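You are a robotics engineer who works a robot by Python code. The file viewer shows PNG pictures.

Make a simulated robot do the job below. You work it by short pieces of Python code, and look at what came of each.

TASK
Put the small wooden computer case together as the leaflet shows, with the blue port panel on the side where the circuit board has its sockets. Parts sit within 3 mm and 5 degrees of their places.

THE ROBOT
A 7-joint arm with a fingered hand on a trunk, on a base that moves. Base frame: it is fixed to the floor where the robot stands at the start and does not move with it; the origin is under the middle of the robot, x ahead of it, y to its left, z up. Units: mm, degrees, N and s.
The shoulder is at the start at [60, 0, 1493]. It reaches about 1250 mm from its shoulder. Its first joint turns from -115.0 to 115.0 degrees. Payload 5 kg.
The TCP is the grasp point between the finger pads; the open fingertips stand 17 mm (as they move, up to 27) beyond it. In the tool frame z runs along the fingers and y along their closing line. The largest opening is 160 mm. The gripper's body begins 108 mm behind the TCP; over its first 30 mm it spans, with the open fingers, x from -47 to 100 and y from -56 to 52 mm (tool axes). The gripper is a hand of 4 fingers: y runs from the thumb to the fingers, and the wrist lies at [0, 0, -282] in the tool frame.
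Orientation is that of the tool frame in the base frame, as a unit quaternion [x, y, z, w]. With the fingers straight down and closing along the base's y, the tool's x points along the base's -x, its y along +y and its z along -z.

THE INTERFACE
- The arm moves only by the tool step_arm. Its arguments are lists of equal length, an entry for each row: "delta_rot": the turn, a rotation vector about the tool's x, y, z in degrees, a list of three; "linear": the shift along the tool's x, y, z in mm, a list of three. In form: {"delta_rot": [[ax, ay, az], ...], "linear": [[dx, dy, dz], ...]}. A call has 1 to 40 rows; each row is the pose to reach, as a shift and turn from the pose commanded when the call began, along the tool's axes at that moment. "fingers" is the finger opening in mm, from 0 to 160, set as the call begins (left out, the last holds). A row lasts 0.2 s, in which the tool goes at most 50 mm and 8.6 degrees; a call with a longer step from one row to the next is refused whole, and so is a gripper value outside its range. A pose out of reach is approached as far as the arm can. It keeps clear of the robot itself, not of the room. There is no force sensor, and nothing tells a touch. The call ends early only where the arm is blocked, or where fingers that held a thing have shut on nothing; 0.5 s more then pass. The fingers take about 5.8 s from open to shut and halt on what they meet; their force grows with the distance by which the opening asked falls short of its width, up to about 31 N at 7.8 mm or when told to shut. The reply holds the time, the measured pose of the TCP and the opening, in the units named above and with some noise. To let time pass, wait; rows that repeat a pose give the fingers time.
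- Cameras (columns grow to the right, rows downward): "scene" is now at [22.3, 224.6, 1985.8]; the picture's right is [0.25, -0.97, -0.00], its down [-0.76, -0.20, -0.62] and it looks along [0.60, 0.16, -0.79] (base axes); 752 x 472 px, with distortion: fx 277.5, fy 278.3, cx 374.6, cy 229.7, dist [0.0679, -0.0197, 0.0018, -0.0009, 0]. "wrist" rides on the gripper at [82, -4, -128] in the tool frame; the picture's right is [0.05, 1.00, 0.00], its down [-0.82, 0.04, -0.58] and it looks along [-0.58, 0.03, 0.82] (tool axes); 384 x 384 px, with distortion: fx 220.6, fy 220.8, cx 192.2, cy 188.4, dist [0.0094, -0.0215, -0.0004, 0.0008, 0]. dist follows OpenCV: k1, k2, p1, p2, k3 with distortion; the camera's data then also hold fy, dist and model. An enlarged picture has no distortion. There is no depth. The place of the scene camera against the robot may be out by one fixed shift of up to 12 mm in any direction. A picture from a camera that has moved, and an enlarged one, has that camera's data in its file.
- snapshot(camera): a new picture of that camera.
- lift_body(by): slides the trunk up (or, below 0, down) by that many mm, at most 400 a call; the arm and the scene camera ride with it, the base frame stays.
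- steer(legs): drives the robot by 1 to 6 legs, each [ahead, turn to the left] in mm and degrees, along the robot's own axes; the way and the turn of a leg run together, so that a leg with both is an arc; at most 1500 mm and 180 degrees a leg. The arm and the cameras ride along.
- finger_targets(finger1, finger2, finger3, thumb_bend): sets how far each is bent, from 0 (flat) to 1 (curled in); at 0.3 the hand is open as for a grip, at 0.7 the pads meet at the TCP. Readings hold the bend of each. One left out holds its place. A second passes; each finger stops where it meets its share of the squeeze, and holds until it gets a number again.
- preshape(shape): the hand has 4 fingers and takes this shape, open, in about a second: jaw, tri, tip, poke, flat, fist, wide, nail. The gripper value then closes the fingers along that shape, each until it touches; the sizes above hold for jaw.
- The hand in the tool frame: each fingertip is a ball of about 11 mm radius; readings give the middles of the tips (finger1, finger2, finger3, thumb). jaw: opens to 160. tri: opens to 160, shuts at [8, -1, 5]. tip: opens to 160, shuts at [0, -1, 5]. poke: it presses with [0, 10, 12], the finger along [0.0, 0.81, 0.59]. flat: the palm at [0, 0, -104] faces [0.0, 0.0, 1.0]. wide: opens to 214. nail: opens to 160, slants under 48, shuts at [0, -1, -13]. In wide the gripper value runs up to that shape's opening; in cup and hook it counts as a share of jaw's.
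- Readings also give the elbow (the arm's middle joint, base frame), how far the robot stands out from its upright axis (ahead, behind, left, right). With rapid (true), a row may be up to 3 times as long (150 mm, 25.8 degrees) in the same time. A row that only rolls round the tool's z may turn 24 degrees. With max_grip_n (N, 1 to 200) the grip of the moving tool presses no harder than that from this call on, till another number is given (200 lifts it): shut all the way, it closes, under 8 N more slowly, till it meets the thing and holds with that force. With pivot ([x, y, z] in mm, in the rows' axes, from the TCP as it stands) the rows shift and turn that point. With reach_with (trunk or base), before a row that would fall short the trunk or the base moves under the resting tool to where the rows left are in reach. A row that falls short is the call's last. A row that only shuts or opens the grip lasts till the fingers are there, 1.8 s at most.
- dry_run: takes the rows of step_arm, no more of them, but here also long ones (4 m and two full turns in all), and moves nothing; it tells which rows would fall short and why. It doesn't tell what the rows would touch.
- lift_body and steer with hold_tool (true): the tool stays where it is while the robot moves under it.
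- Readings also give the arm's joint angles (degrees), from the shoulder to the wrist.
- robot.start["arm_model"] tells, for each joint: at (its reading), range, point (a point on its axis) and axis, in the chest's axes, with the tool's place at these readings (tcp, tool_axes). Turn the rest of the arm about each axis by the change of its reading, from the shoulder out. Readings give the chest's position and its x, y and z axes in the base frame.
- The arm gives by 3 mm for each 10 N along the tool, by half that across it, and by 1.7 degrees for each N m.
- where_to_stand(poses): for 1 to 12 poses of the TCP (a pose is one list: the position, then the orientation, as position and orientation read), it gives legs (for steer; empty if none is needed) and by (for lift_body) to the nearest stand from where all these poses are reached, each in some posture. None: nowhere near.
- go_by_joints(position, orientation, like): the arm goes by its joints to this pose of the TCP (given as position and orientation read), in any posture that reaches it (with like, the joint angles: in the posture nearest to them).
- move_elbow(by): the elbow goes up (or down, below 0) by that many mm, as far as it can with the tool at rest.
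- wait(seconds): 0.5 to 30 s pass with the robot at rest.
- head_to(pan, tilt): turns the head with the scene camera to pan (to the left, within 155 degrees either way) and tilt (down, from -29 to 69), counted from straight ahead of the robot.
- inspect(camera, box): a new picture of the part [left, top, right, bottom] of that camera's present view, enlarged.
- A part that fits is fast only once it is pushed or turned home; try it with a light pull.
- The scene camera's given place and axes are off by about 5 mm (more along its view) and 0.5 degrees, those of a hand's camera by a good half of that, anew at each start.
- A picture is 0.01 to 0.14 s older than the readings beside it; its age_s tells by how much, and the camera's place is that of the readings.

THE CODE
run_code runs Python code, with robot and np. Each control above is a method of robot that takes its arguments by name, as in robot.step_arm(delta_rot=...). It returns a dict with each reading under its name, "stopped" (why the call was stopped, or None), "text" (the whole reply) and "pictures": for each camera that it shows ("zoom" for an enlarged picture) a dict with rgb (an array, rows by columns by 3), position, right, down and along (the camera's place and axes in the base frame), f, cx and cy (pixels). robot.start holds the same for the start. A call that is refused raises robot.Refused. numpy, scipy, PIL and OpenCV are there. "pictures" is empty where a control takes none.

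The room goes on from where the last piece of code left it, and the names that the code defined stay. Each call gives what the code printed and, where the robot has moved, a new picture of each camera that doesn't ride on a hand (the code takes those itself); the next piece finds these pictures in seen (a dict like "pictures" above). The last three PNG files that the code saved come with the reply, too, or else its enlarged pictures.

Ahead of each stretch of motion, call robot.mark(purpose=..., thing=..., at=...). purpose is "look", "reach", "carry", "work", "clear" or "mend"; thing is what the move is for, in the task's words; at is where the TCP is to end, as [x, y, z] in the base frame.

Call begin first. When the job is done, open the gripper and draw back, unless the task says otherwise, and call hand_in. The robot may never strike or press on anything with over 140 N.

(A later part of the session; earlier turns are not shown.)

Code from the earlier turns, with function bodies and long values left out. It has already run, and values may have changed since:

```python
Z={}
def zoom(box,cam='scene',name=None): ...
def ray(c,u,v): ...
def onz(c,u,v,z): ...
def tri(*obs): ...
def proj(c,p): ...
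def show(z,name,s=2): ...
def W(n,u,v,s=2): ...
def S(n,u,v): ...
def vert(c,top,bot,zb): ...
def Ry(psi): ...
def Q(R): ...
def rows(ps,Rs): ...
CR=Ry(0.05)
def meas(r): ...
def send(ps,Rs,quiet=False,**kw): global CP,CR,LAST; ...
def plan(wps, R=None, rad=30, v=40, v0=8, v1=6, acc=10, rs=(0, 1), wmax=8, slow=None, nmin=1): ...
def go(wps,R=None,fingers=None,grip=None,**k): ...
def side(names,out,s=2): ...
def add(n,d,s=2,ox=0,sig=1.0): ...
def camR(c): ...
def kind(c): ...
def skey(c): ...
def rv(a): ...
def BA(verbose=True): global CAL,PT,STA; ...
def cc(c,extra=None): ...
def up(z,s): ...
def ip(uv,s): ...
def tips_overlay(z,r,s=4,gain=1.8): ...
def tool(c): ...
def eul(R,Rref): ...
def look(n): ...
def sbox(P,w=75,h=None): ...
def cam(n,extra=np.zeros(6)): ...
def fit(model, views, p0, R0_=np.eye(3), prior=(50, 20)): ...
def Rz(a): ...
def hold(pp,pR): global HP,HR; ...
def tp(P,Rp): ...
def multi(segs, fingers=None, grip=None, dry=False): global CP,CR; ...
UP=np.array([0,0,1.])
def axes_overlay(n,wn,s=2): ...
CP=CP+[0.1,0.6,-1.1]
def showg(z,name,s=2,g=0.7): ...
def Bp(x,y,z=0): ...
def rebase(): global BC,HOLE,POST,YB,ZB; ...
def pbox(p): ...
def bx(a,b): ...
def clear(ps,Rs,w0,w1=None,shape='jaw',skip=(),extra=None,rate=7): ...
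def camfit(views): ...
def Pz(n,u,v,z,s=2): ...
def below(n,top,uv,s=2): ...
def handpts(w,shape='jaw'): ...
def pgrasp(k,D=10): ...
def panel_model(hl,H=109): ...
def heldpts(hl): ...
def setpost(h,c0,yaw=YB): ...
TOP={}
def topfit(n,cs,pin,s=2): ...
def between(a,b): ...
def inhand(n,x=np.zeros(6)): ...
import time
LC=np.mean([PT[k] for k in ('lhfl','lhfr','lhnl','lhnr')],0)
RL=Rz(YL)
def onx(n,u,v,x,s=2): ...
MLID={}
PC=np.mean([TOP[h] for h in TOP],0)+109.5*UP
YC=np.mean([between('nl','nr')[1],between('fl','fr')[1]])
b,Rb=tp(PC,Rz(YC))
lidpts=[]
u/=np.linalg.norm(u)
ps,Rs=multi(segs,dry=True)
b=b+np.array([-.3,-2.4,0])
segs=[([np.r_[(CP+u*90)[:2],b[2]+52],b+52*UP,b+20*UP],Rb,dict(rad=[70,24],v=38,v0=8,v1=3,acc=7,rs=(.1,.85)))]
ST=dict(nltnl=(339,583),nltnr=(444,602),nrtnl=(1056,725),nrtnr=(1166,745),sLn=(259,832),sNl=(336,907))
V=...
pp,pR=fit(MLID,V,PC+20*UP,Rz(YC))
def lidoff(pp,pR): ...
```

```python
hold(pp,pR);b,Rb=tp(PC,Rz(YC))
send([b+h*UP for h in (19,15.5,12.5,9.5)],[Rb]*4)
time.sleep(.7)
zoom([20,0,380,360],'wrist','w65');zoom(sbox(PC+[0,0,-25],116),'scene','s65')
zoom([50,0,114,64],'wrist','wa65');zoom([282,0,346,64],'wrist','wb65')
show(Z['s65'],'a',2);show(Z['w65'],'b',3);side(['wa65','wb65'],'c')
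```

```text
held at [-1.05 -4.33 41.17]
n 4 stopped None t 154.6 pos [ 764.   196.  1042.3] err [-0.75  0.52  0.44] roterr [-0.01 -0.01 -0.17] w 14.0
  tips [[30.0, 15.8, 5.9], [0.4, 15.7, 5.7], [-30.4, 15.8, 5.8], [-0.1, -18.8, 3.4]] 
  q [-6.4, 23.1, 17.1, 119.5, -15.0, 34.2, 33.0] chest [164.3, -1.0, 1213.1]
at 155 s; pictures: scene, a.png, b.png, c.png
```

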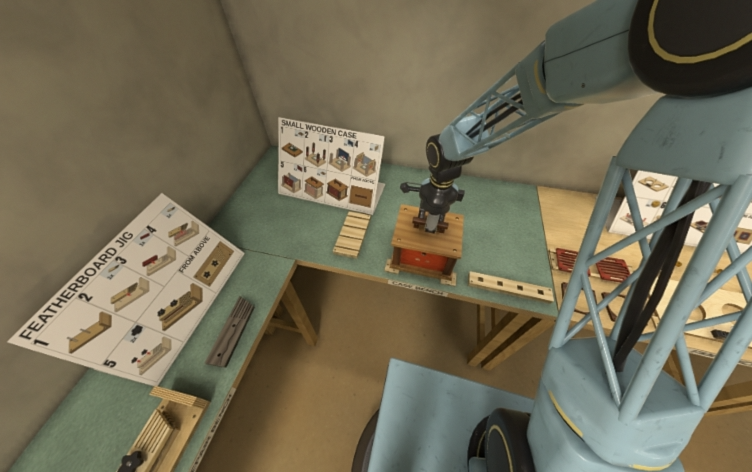

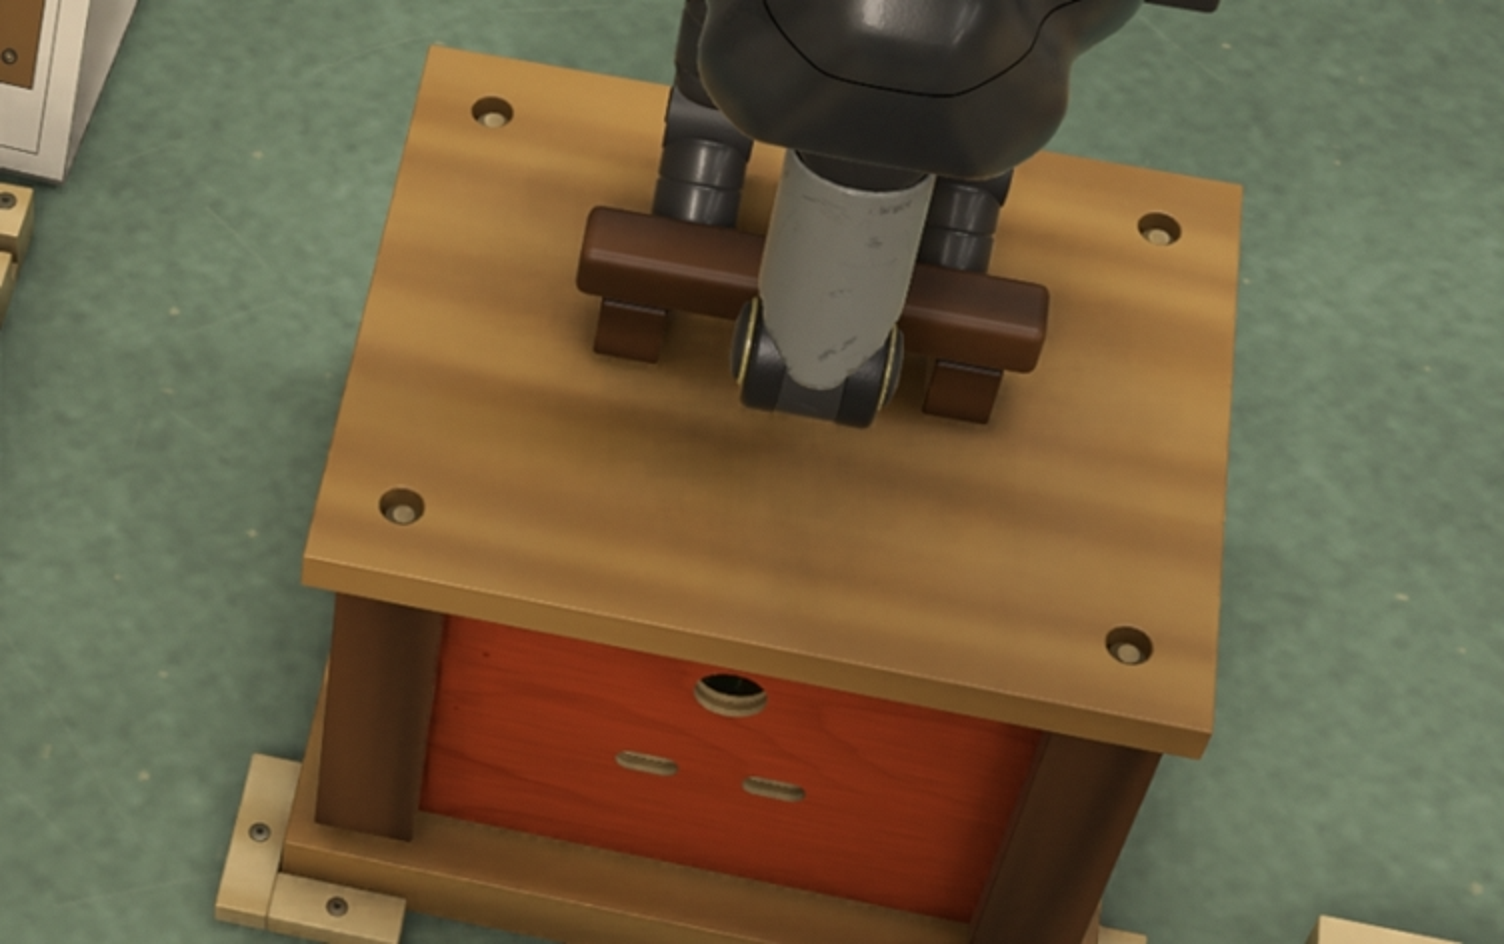

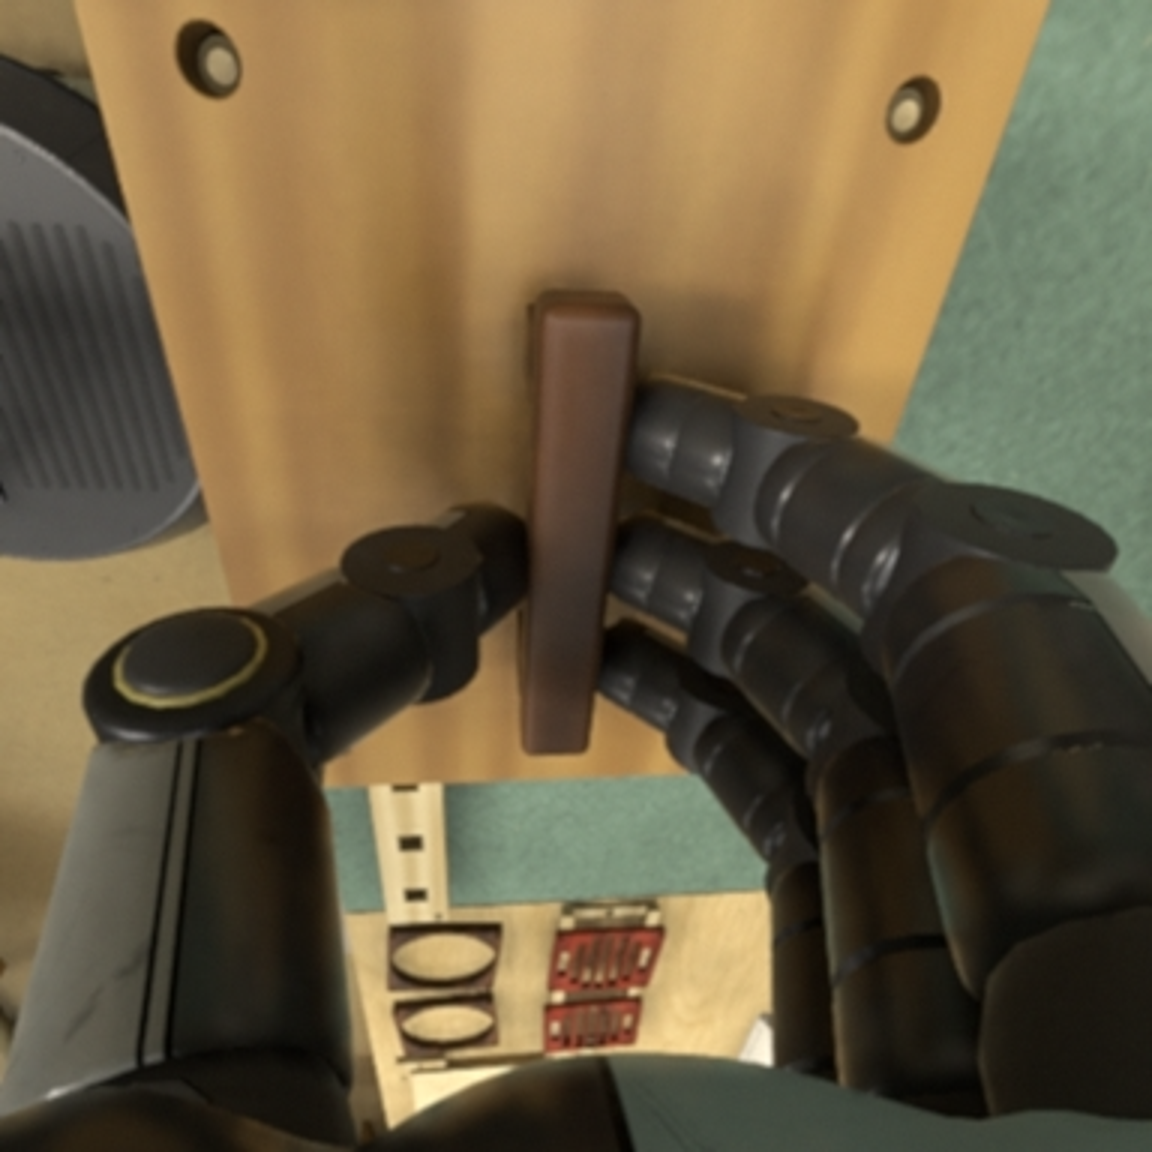

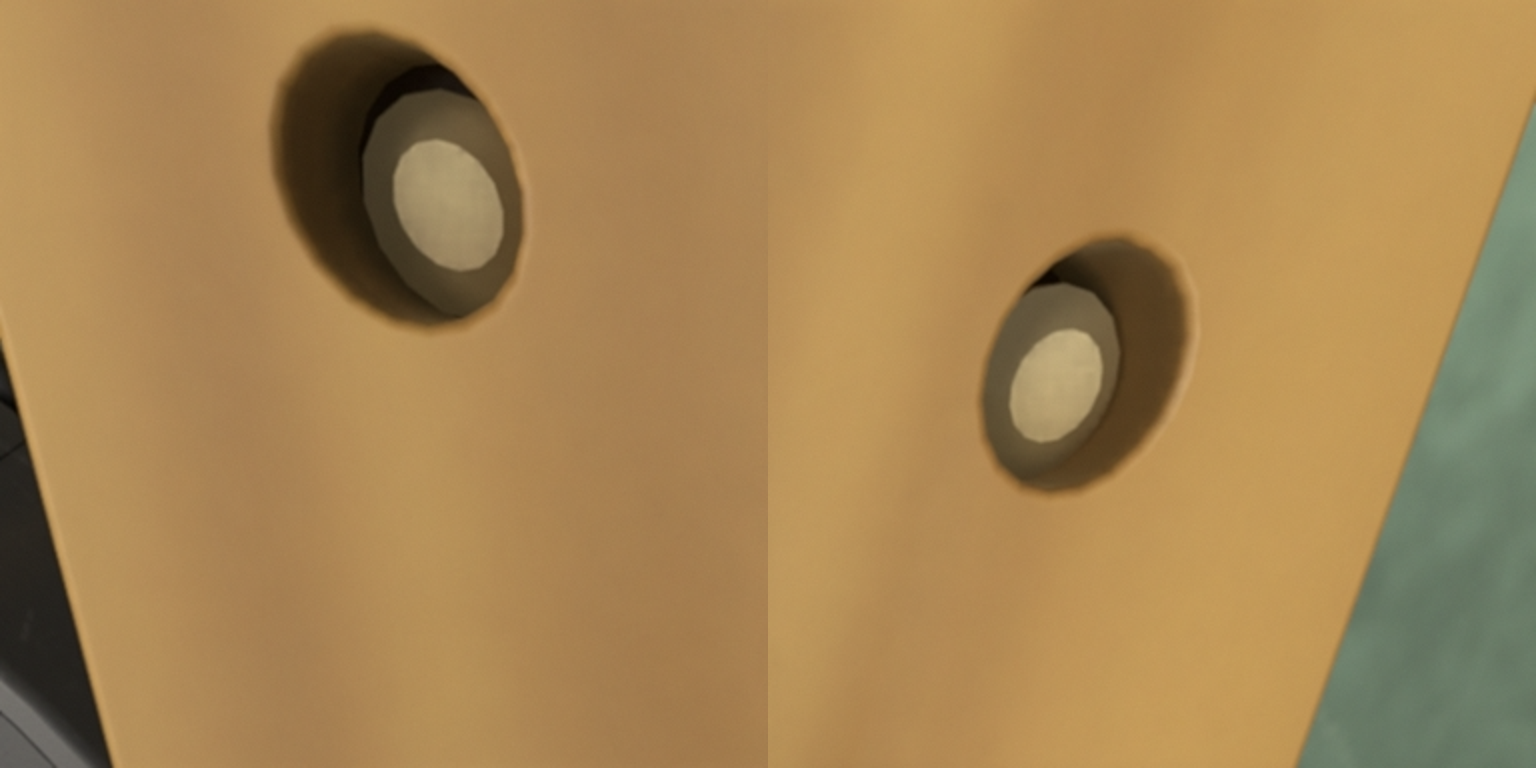

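```python
b=b+np.array([0,-.5,0])
robot.mark(purpose='work',thing='lid',at=[float(x) for x in b])
send([b+h*UP for h in (6,2.5,-.3,-2.2)],[Rb]*4)
time.sleep(.6)
zoom([20,0,380,360],'wrist','w66');zoom(sbox(PC+[0,0,-25],116),'scene','s66')
zoom([50,0,114,64],'wrist','wa66');zoom([282,0,346,64],'wrist','wb66')
show(Z['s66'],'a',2);show(Z['w66'],'b',3);side(['wa66','wb66'],'c')
```

```text
n 4 stopped None t 155.7 pos [ 764.1  195.1 1034.6] err [-0.65  0.12  4.44] roterr [-0.01 -0.17 -0.09] w 14.1
  tips [[30.0, 15.8, 5.9], [0.4, 15.7, 5.7], [-30.4, 15.8, 5.8], [-0.1, -18.8, 3.4]] 
  q [-5.6, 24.2, 18.1, 119.6, -16.7, 33.2, 34.5] chest [163.4, -1.5, 1213.1]
at 156 s; pictures: scene, a.png, b.png, c.png
```

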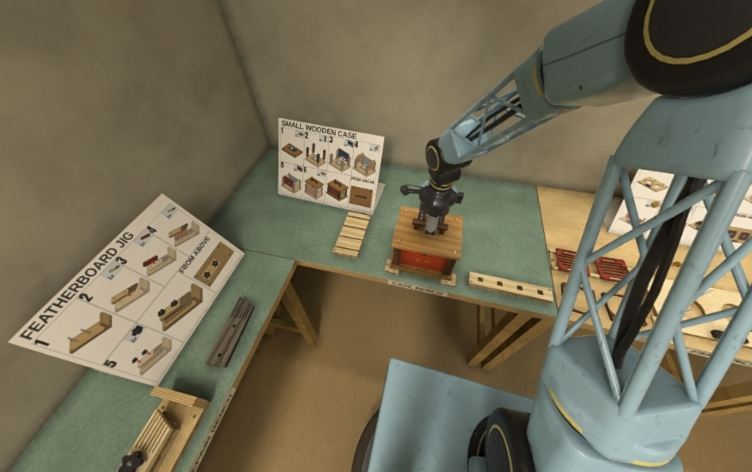

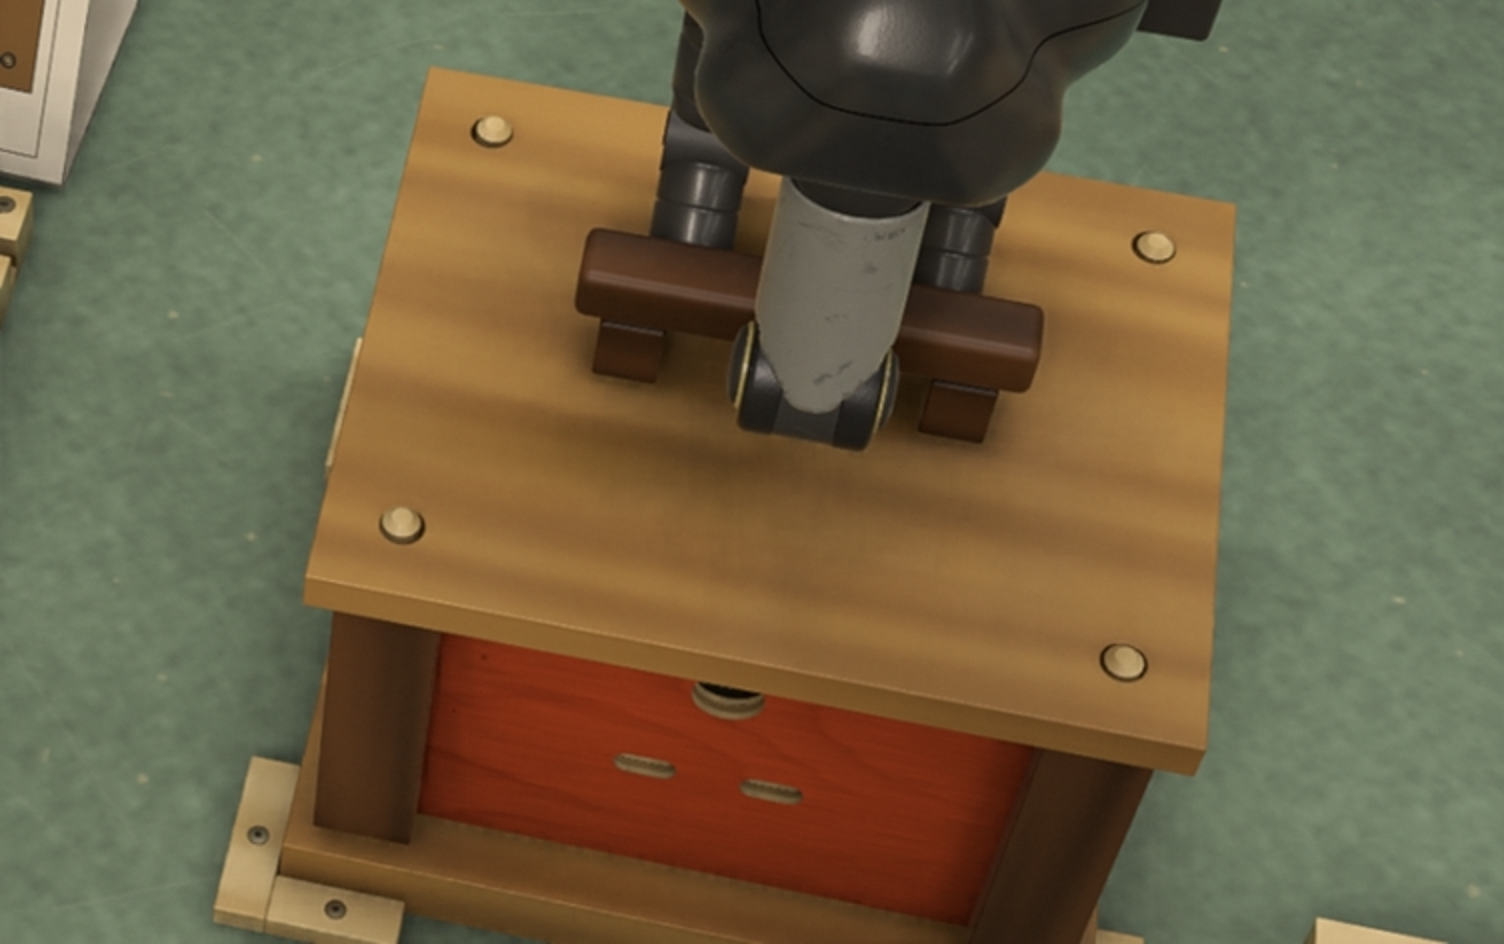

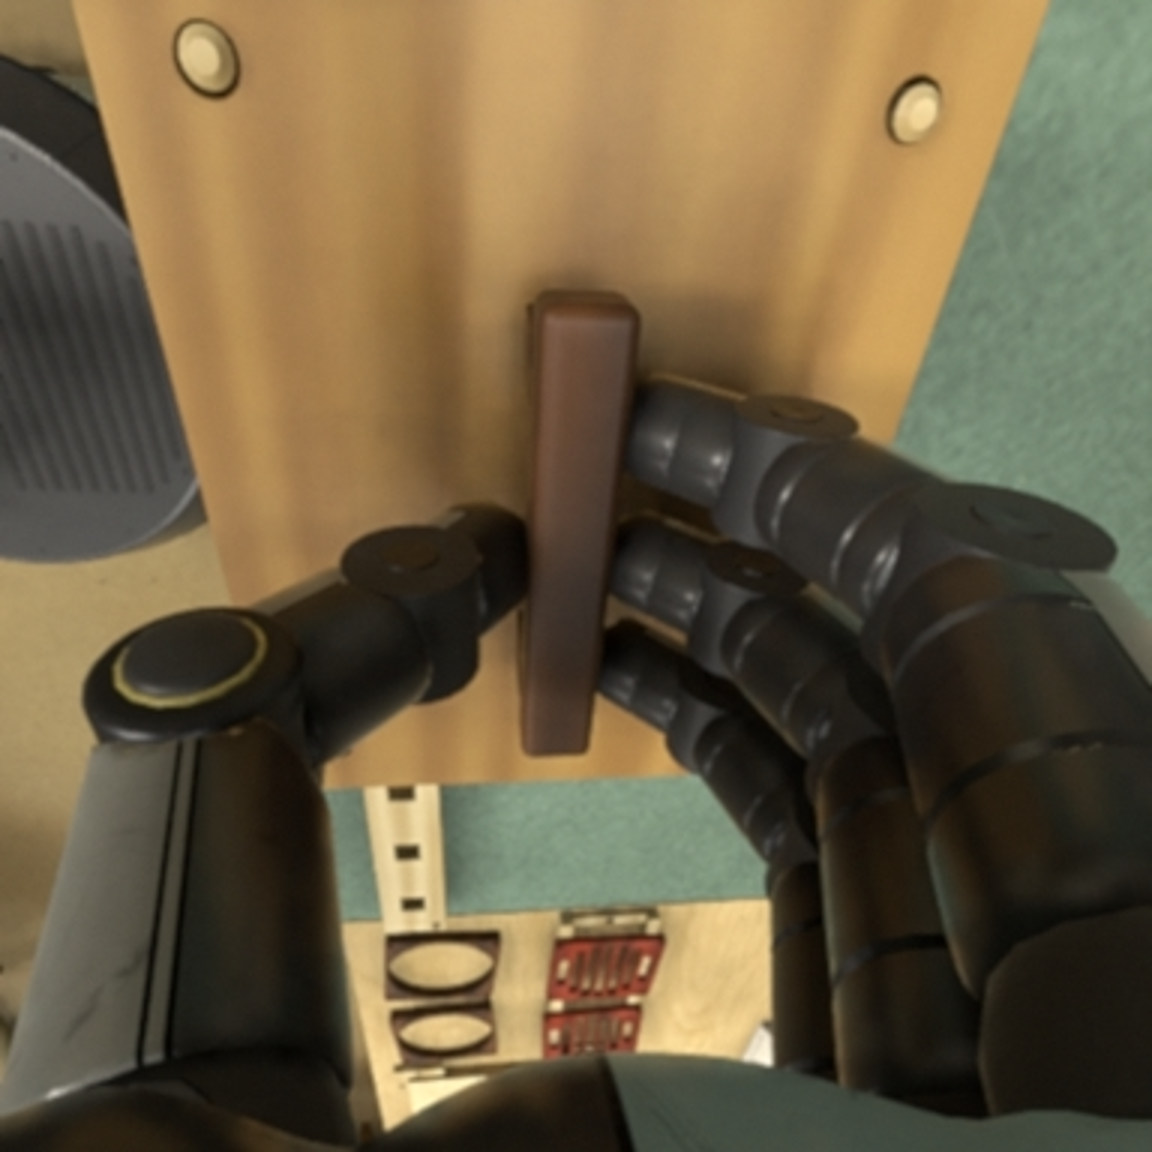

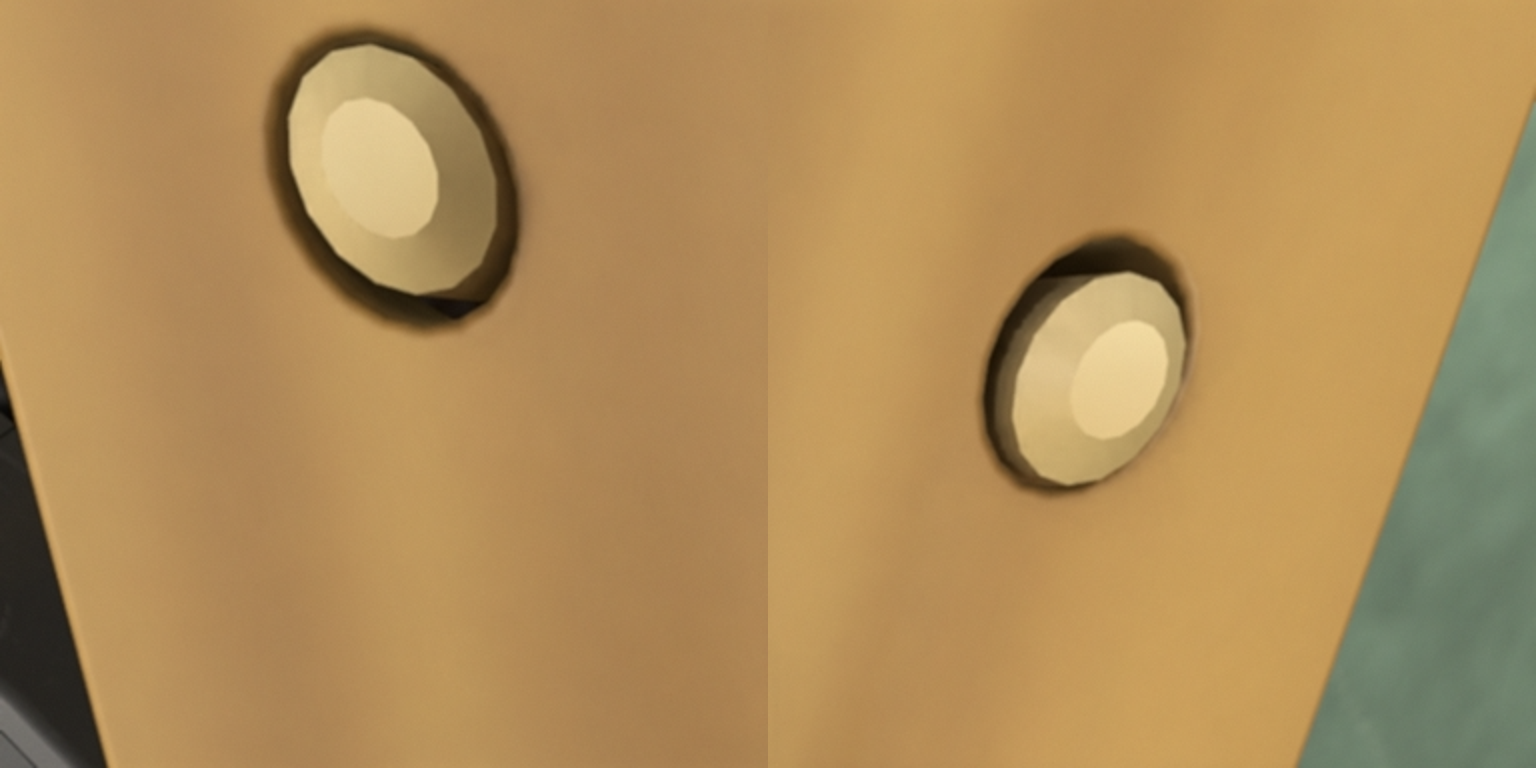

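```python
V=[('w66',3,0,dict(barl=(590,308),barr=(556,756)),{}),
   ('wa66',2,0,dict(hnl=(394,179)),dict(nlpin=(380,168))),
   ('wb66',2,768,dict(hfl=(1088,363)),dict(flpin=(1120,380))),
   ('s66',2,0,dict(hnl=(402,525),hnr=(1124,662),hfl=(492,131),hfr=(1154,247),tnl=(307,575),tnr=(1206,748),tfl=(431,67),tfr=(1236,204),bnl=(304,604),bnr=(1195,775)),dict(sLn=(257,835),sNl=(335,910),nlpin=(402,519),nrpin=(1125,656),flpin=(494,125),frpin=(1157,241)))]
pp,pR=fit(MLID,V,PC+1*UP,Rz(YC));lidoff(pp,pR)
for h in TOP: print(h,PT[h+'pin'], pR.T@(PT[h+'pin']-pp))
# lid thickness and pin height, each from one picture
def height(n,top,bot,zb):
    q=Pz(n,*bot,zb,2);zs=np.arange(zb,zb+30,.05);d=[np.linalg.norm((Pz(n,*top,z,2)-q)[:2]) for z in zs];i=int(np.argmin(d));return round(zs[i]-zb,2),round(d[i],2)
print('lid',height('lid1',(155,696),(142,738),860.3),height('lid1',(1353,866),(1332,908),860.3),height('lid2',(1240,801),(1222,837),860.3),height('s66',(307,575),(304,604),992),height('s66',(1206,748),(1195,775),992))
```

```text
pose [764.48 194.76 991.77] rot [0.11 0.   0.38] sd [0.08 0.06 0.17 0.1  0.11 0.04]
 cam [[0.18, 0.06, -0.07, -0.0, 0.01, -0.01], [0.14, 0.21, 0.77, -0.1, 0.04, -0.14]] 
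 res [ 2.   1.  -0.   1.  -0.  -0.5  0.2  0.6  0.3  0.8 -0.7 -1.3  0.9  1.   0.4  0.1 -1.3  1.6 -1.2  0.2 -1.   1.4  1.3  0.9 -2.1 -0.8 -1.  -0.4 -0.4 -0.6  0.8
 -0.1  0.9 -0.7 -0.2 -1.8  1.1 -1.3  0.5  0.  -0.  -0.2  0.9  0.7]
[0.25 0.19 0.81]
fl [-0.26  0.63  0.97]
fr [0.95 0.7  0.64]
nr [ 0.67 -0.4   0.65]
nl [-0.35 -0.19  0.98]
fl [ 828.11  280.35 1005.96] [65.25 84.39 14.03]
fr [ 830.14  110.31 1005.96] [ 64.04 -85.66  14.36]
nr [ 700.43  108.94 1005.96] [-65.67 -84.56  14.35]
nl [ 698.22  278.7  1005.96] [-64.65  85.22  14.02]
lid (np.float64(11.25), np.float64(0.14)) (np.float64(11.2), np.float64(0.15)) (np.float64(11.4), np.float64(0.15)) (np.float64(12.0), np.float64(0.14)) (np.float64(11.35), np.float64(0.22))
at 156 s; pictures: none, as the robot has not moved
```

```python
end=np.array([690.,70.,1170.])
robot.mark(purpose='clear',thing='lid',at=[float(x) for x in end])
send([b+1.2*UP],[Rb],fingers=32)
segs=[([CP+75*UP,end],Rb,dict(rad=[42],v=36,v0=10,v1=5,acc=8))]
multi(segs,fingers=60)
time.sleep(.8)
zoom(sbox(PC+[0,0,-40],125),'scene','s67');zoom([250,100,600,320],'scene','all67')
show(Z['s67'],'a',2);show(Z['all67'],'b',2)
```

```text
n 1 stopped None t 156.4 pos [ 764.2  195.2 1035. ] err [-0.55  0.22  1.44] roterr [ 0.06 -0.09 -0.  ] w 16.1
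  tips [[29.5, 17.0, 6.7], [-0.7, 18.3, 6.1], [-30.2, 18.6, 6.8], [-0.4, -22.3, 4.4]] 
  q [-5.5, 24.1, 18.2, 119.6, -16.6, 33.4, 34.3] chest [163.7, -1.3, 1212.8]
n 10 stopped None t 158.9 pos [ 690.4   68.9 1171.1] err [ 0.4 -1.1  1.1] roterr [ 0.07 -0.25 -0.08] w 57.9
  tips [[29.7, 39.8, 7.5], [0.3, 40.7, 6.7], [-30.3, 40.2, 6.8], [-0.9, -42.1, 5.0]] 
  q [8.9, 2.3, 18.2, 127.4, -1.7, 45.1, 9.3] chest [163.9, -1.3, 1212.9]
at 159 s; pictures: scene, a.png, b.png
```

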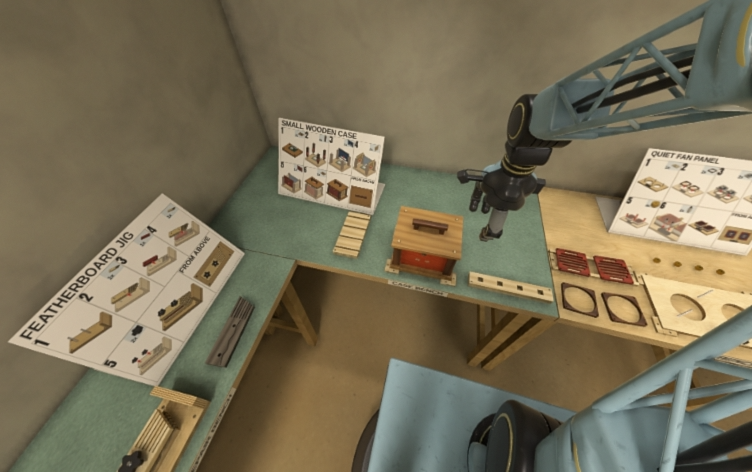

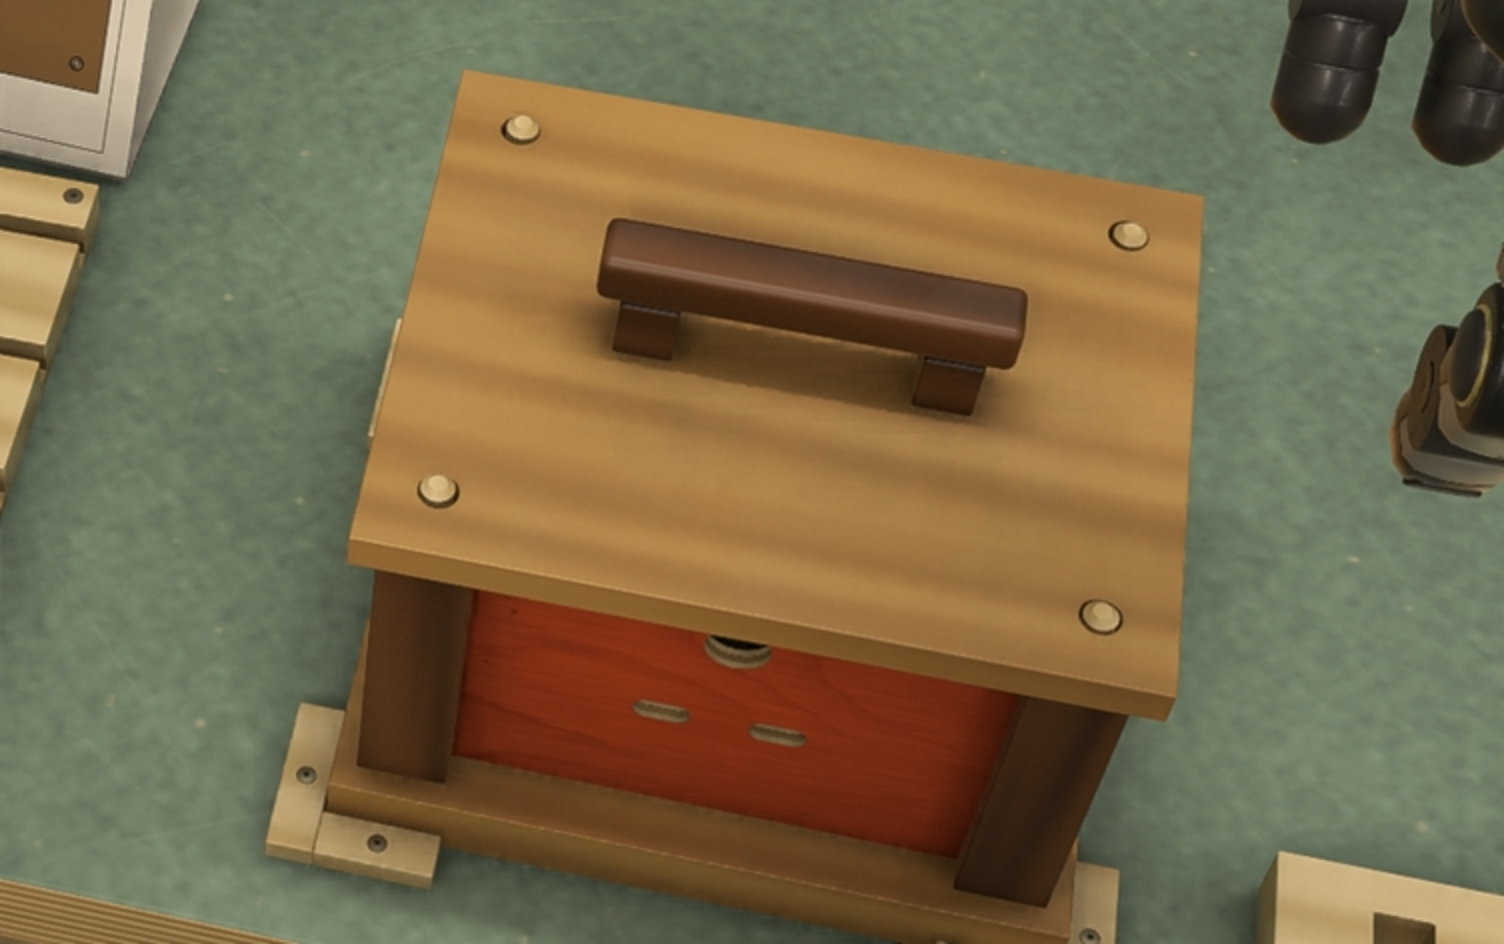

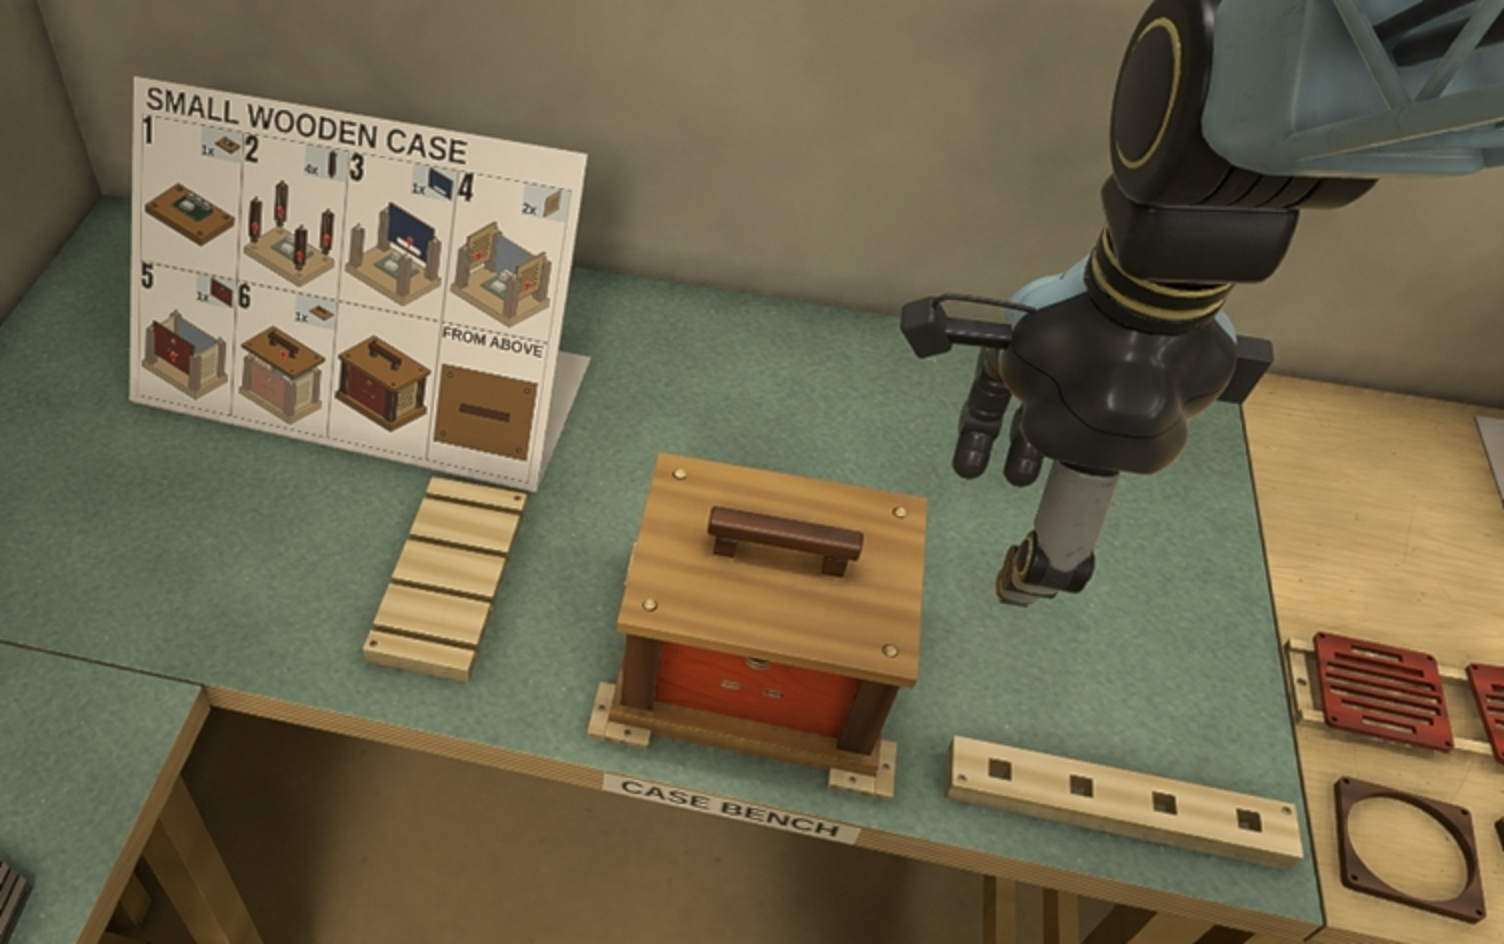

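```python
V=[('s67',2,0,dict(hnl=(438,491),hnr=(1101,617),hfl=(520,129),hfr=(1129,235),tnl=(351,538),tnr=(1177,696),tfl=(464,70),tfr=(1204,196),bnl=(348,564),bnr=(1166,721)),dict(sLn=(305,774),sNl=(377,843),sRn=(1090,937),nlpin=(438,485),nrpin=(1102,611),flpin=(522,123),frpin=(1131,230)))]
pp,pR=fit(MLID,V,PC+1*UP,Rz(YC));lidoff(pp,pR)
zoom([60,0,384,260],'wrist','w67');show(Z['w67'],'a',3)
```

```text
pose [765.14 194.51 991.14] rot [-0.04 -0.17  0.21] sd [0.62 0.17 0.76 0.15 0.15 0.09]
 cam [[0.12, 0.05, 0.02, -0.0, 0.01, 0.01]] 
 res [ 1.   0.7 -0.1 -0.   0.5  1.3 -0.5  0.4 -1.   0.1  0.   0.7 -0.1 -0.8  0.1 -0.6 -0.2 -1.3  0.4 -0.5  0.4  0.7 -0.8 -0.3 -1.3 -0.6  0.8 -0.8  0.2  0.2  0.
  0.4  0.8  0.7]
[ 0.92 -0.07  0.18]
fl [0.65 0.2  0.31]
fr [1.37 0.26 0.44]
nr [ 1.09 -0.47  0.06]
nl [ 0.56 -0.25 -0.07]
at 159 s; pictures: a.png
```

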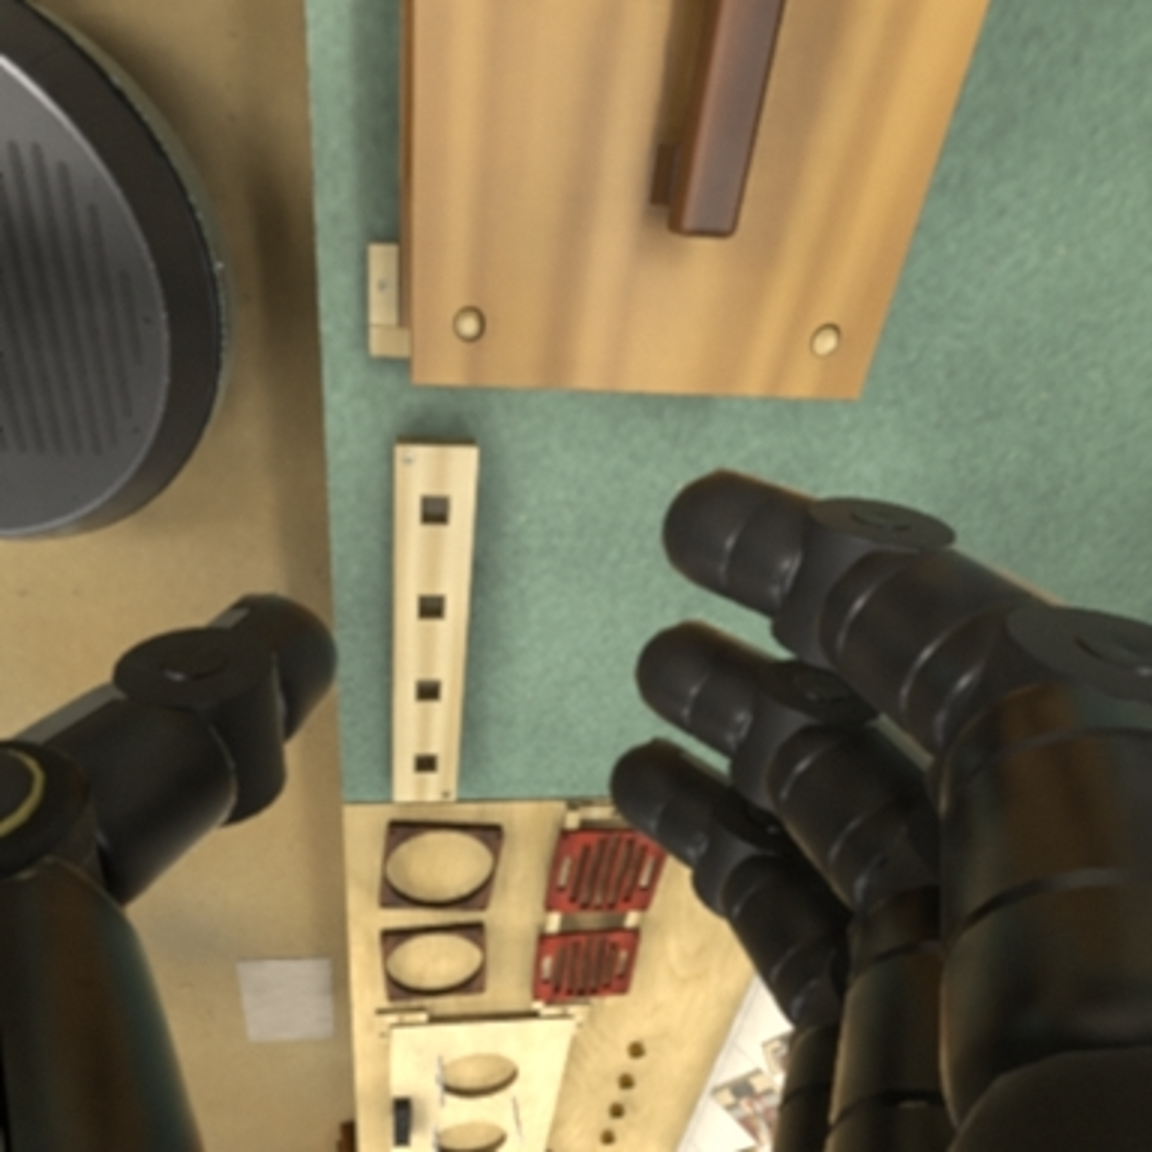

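Request:
hand_in()

```text
Handed in.
```

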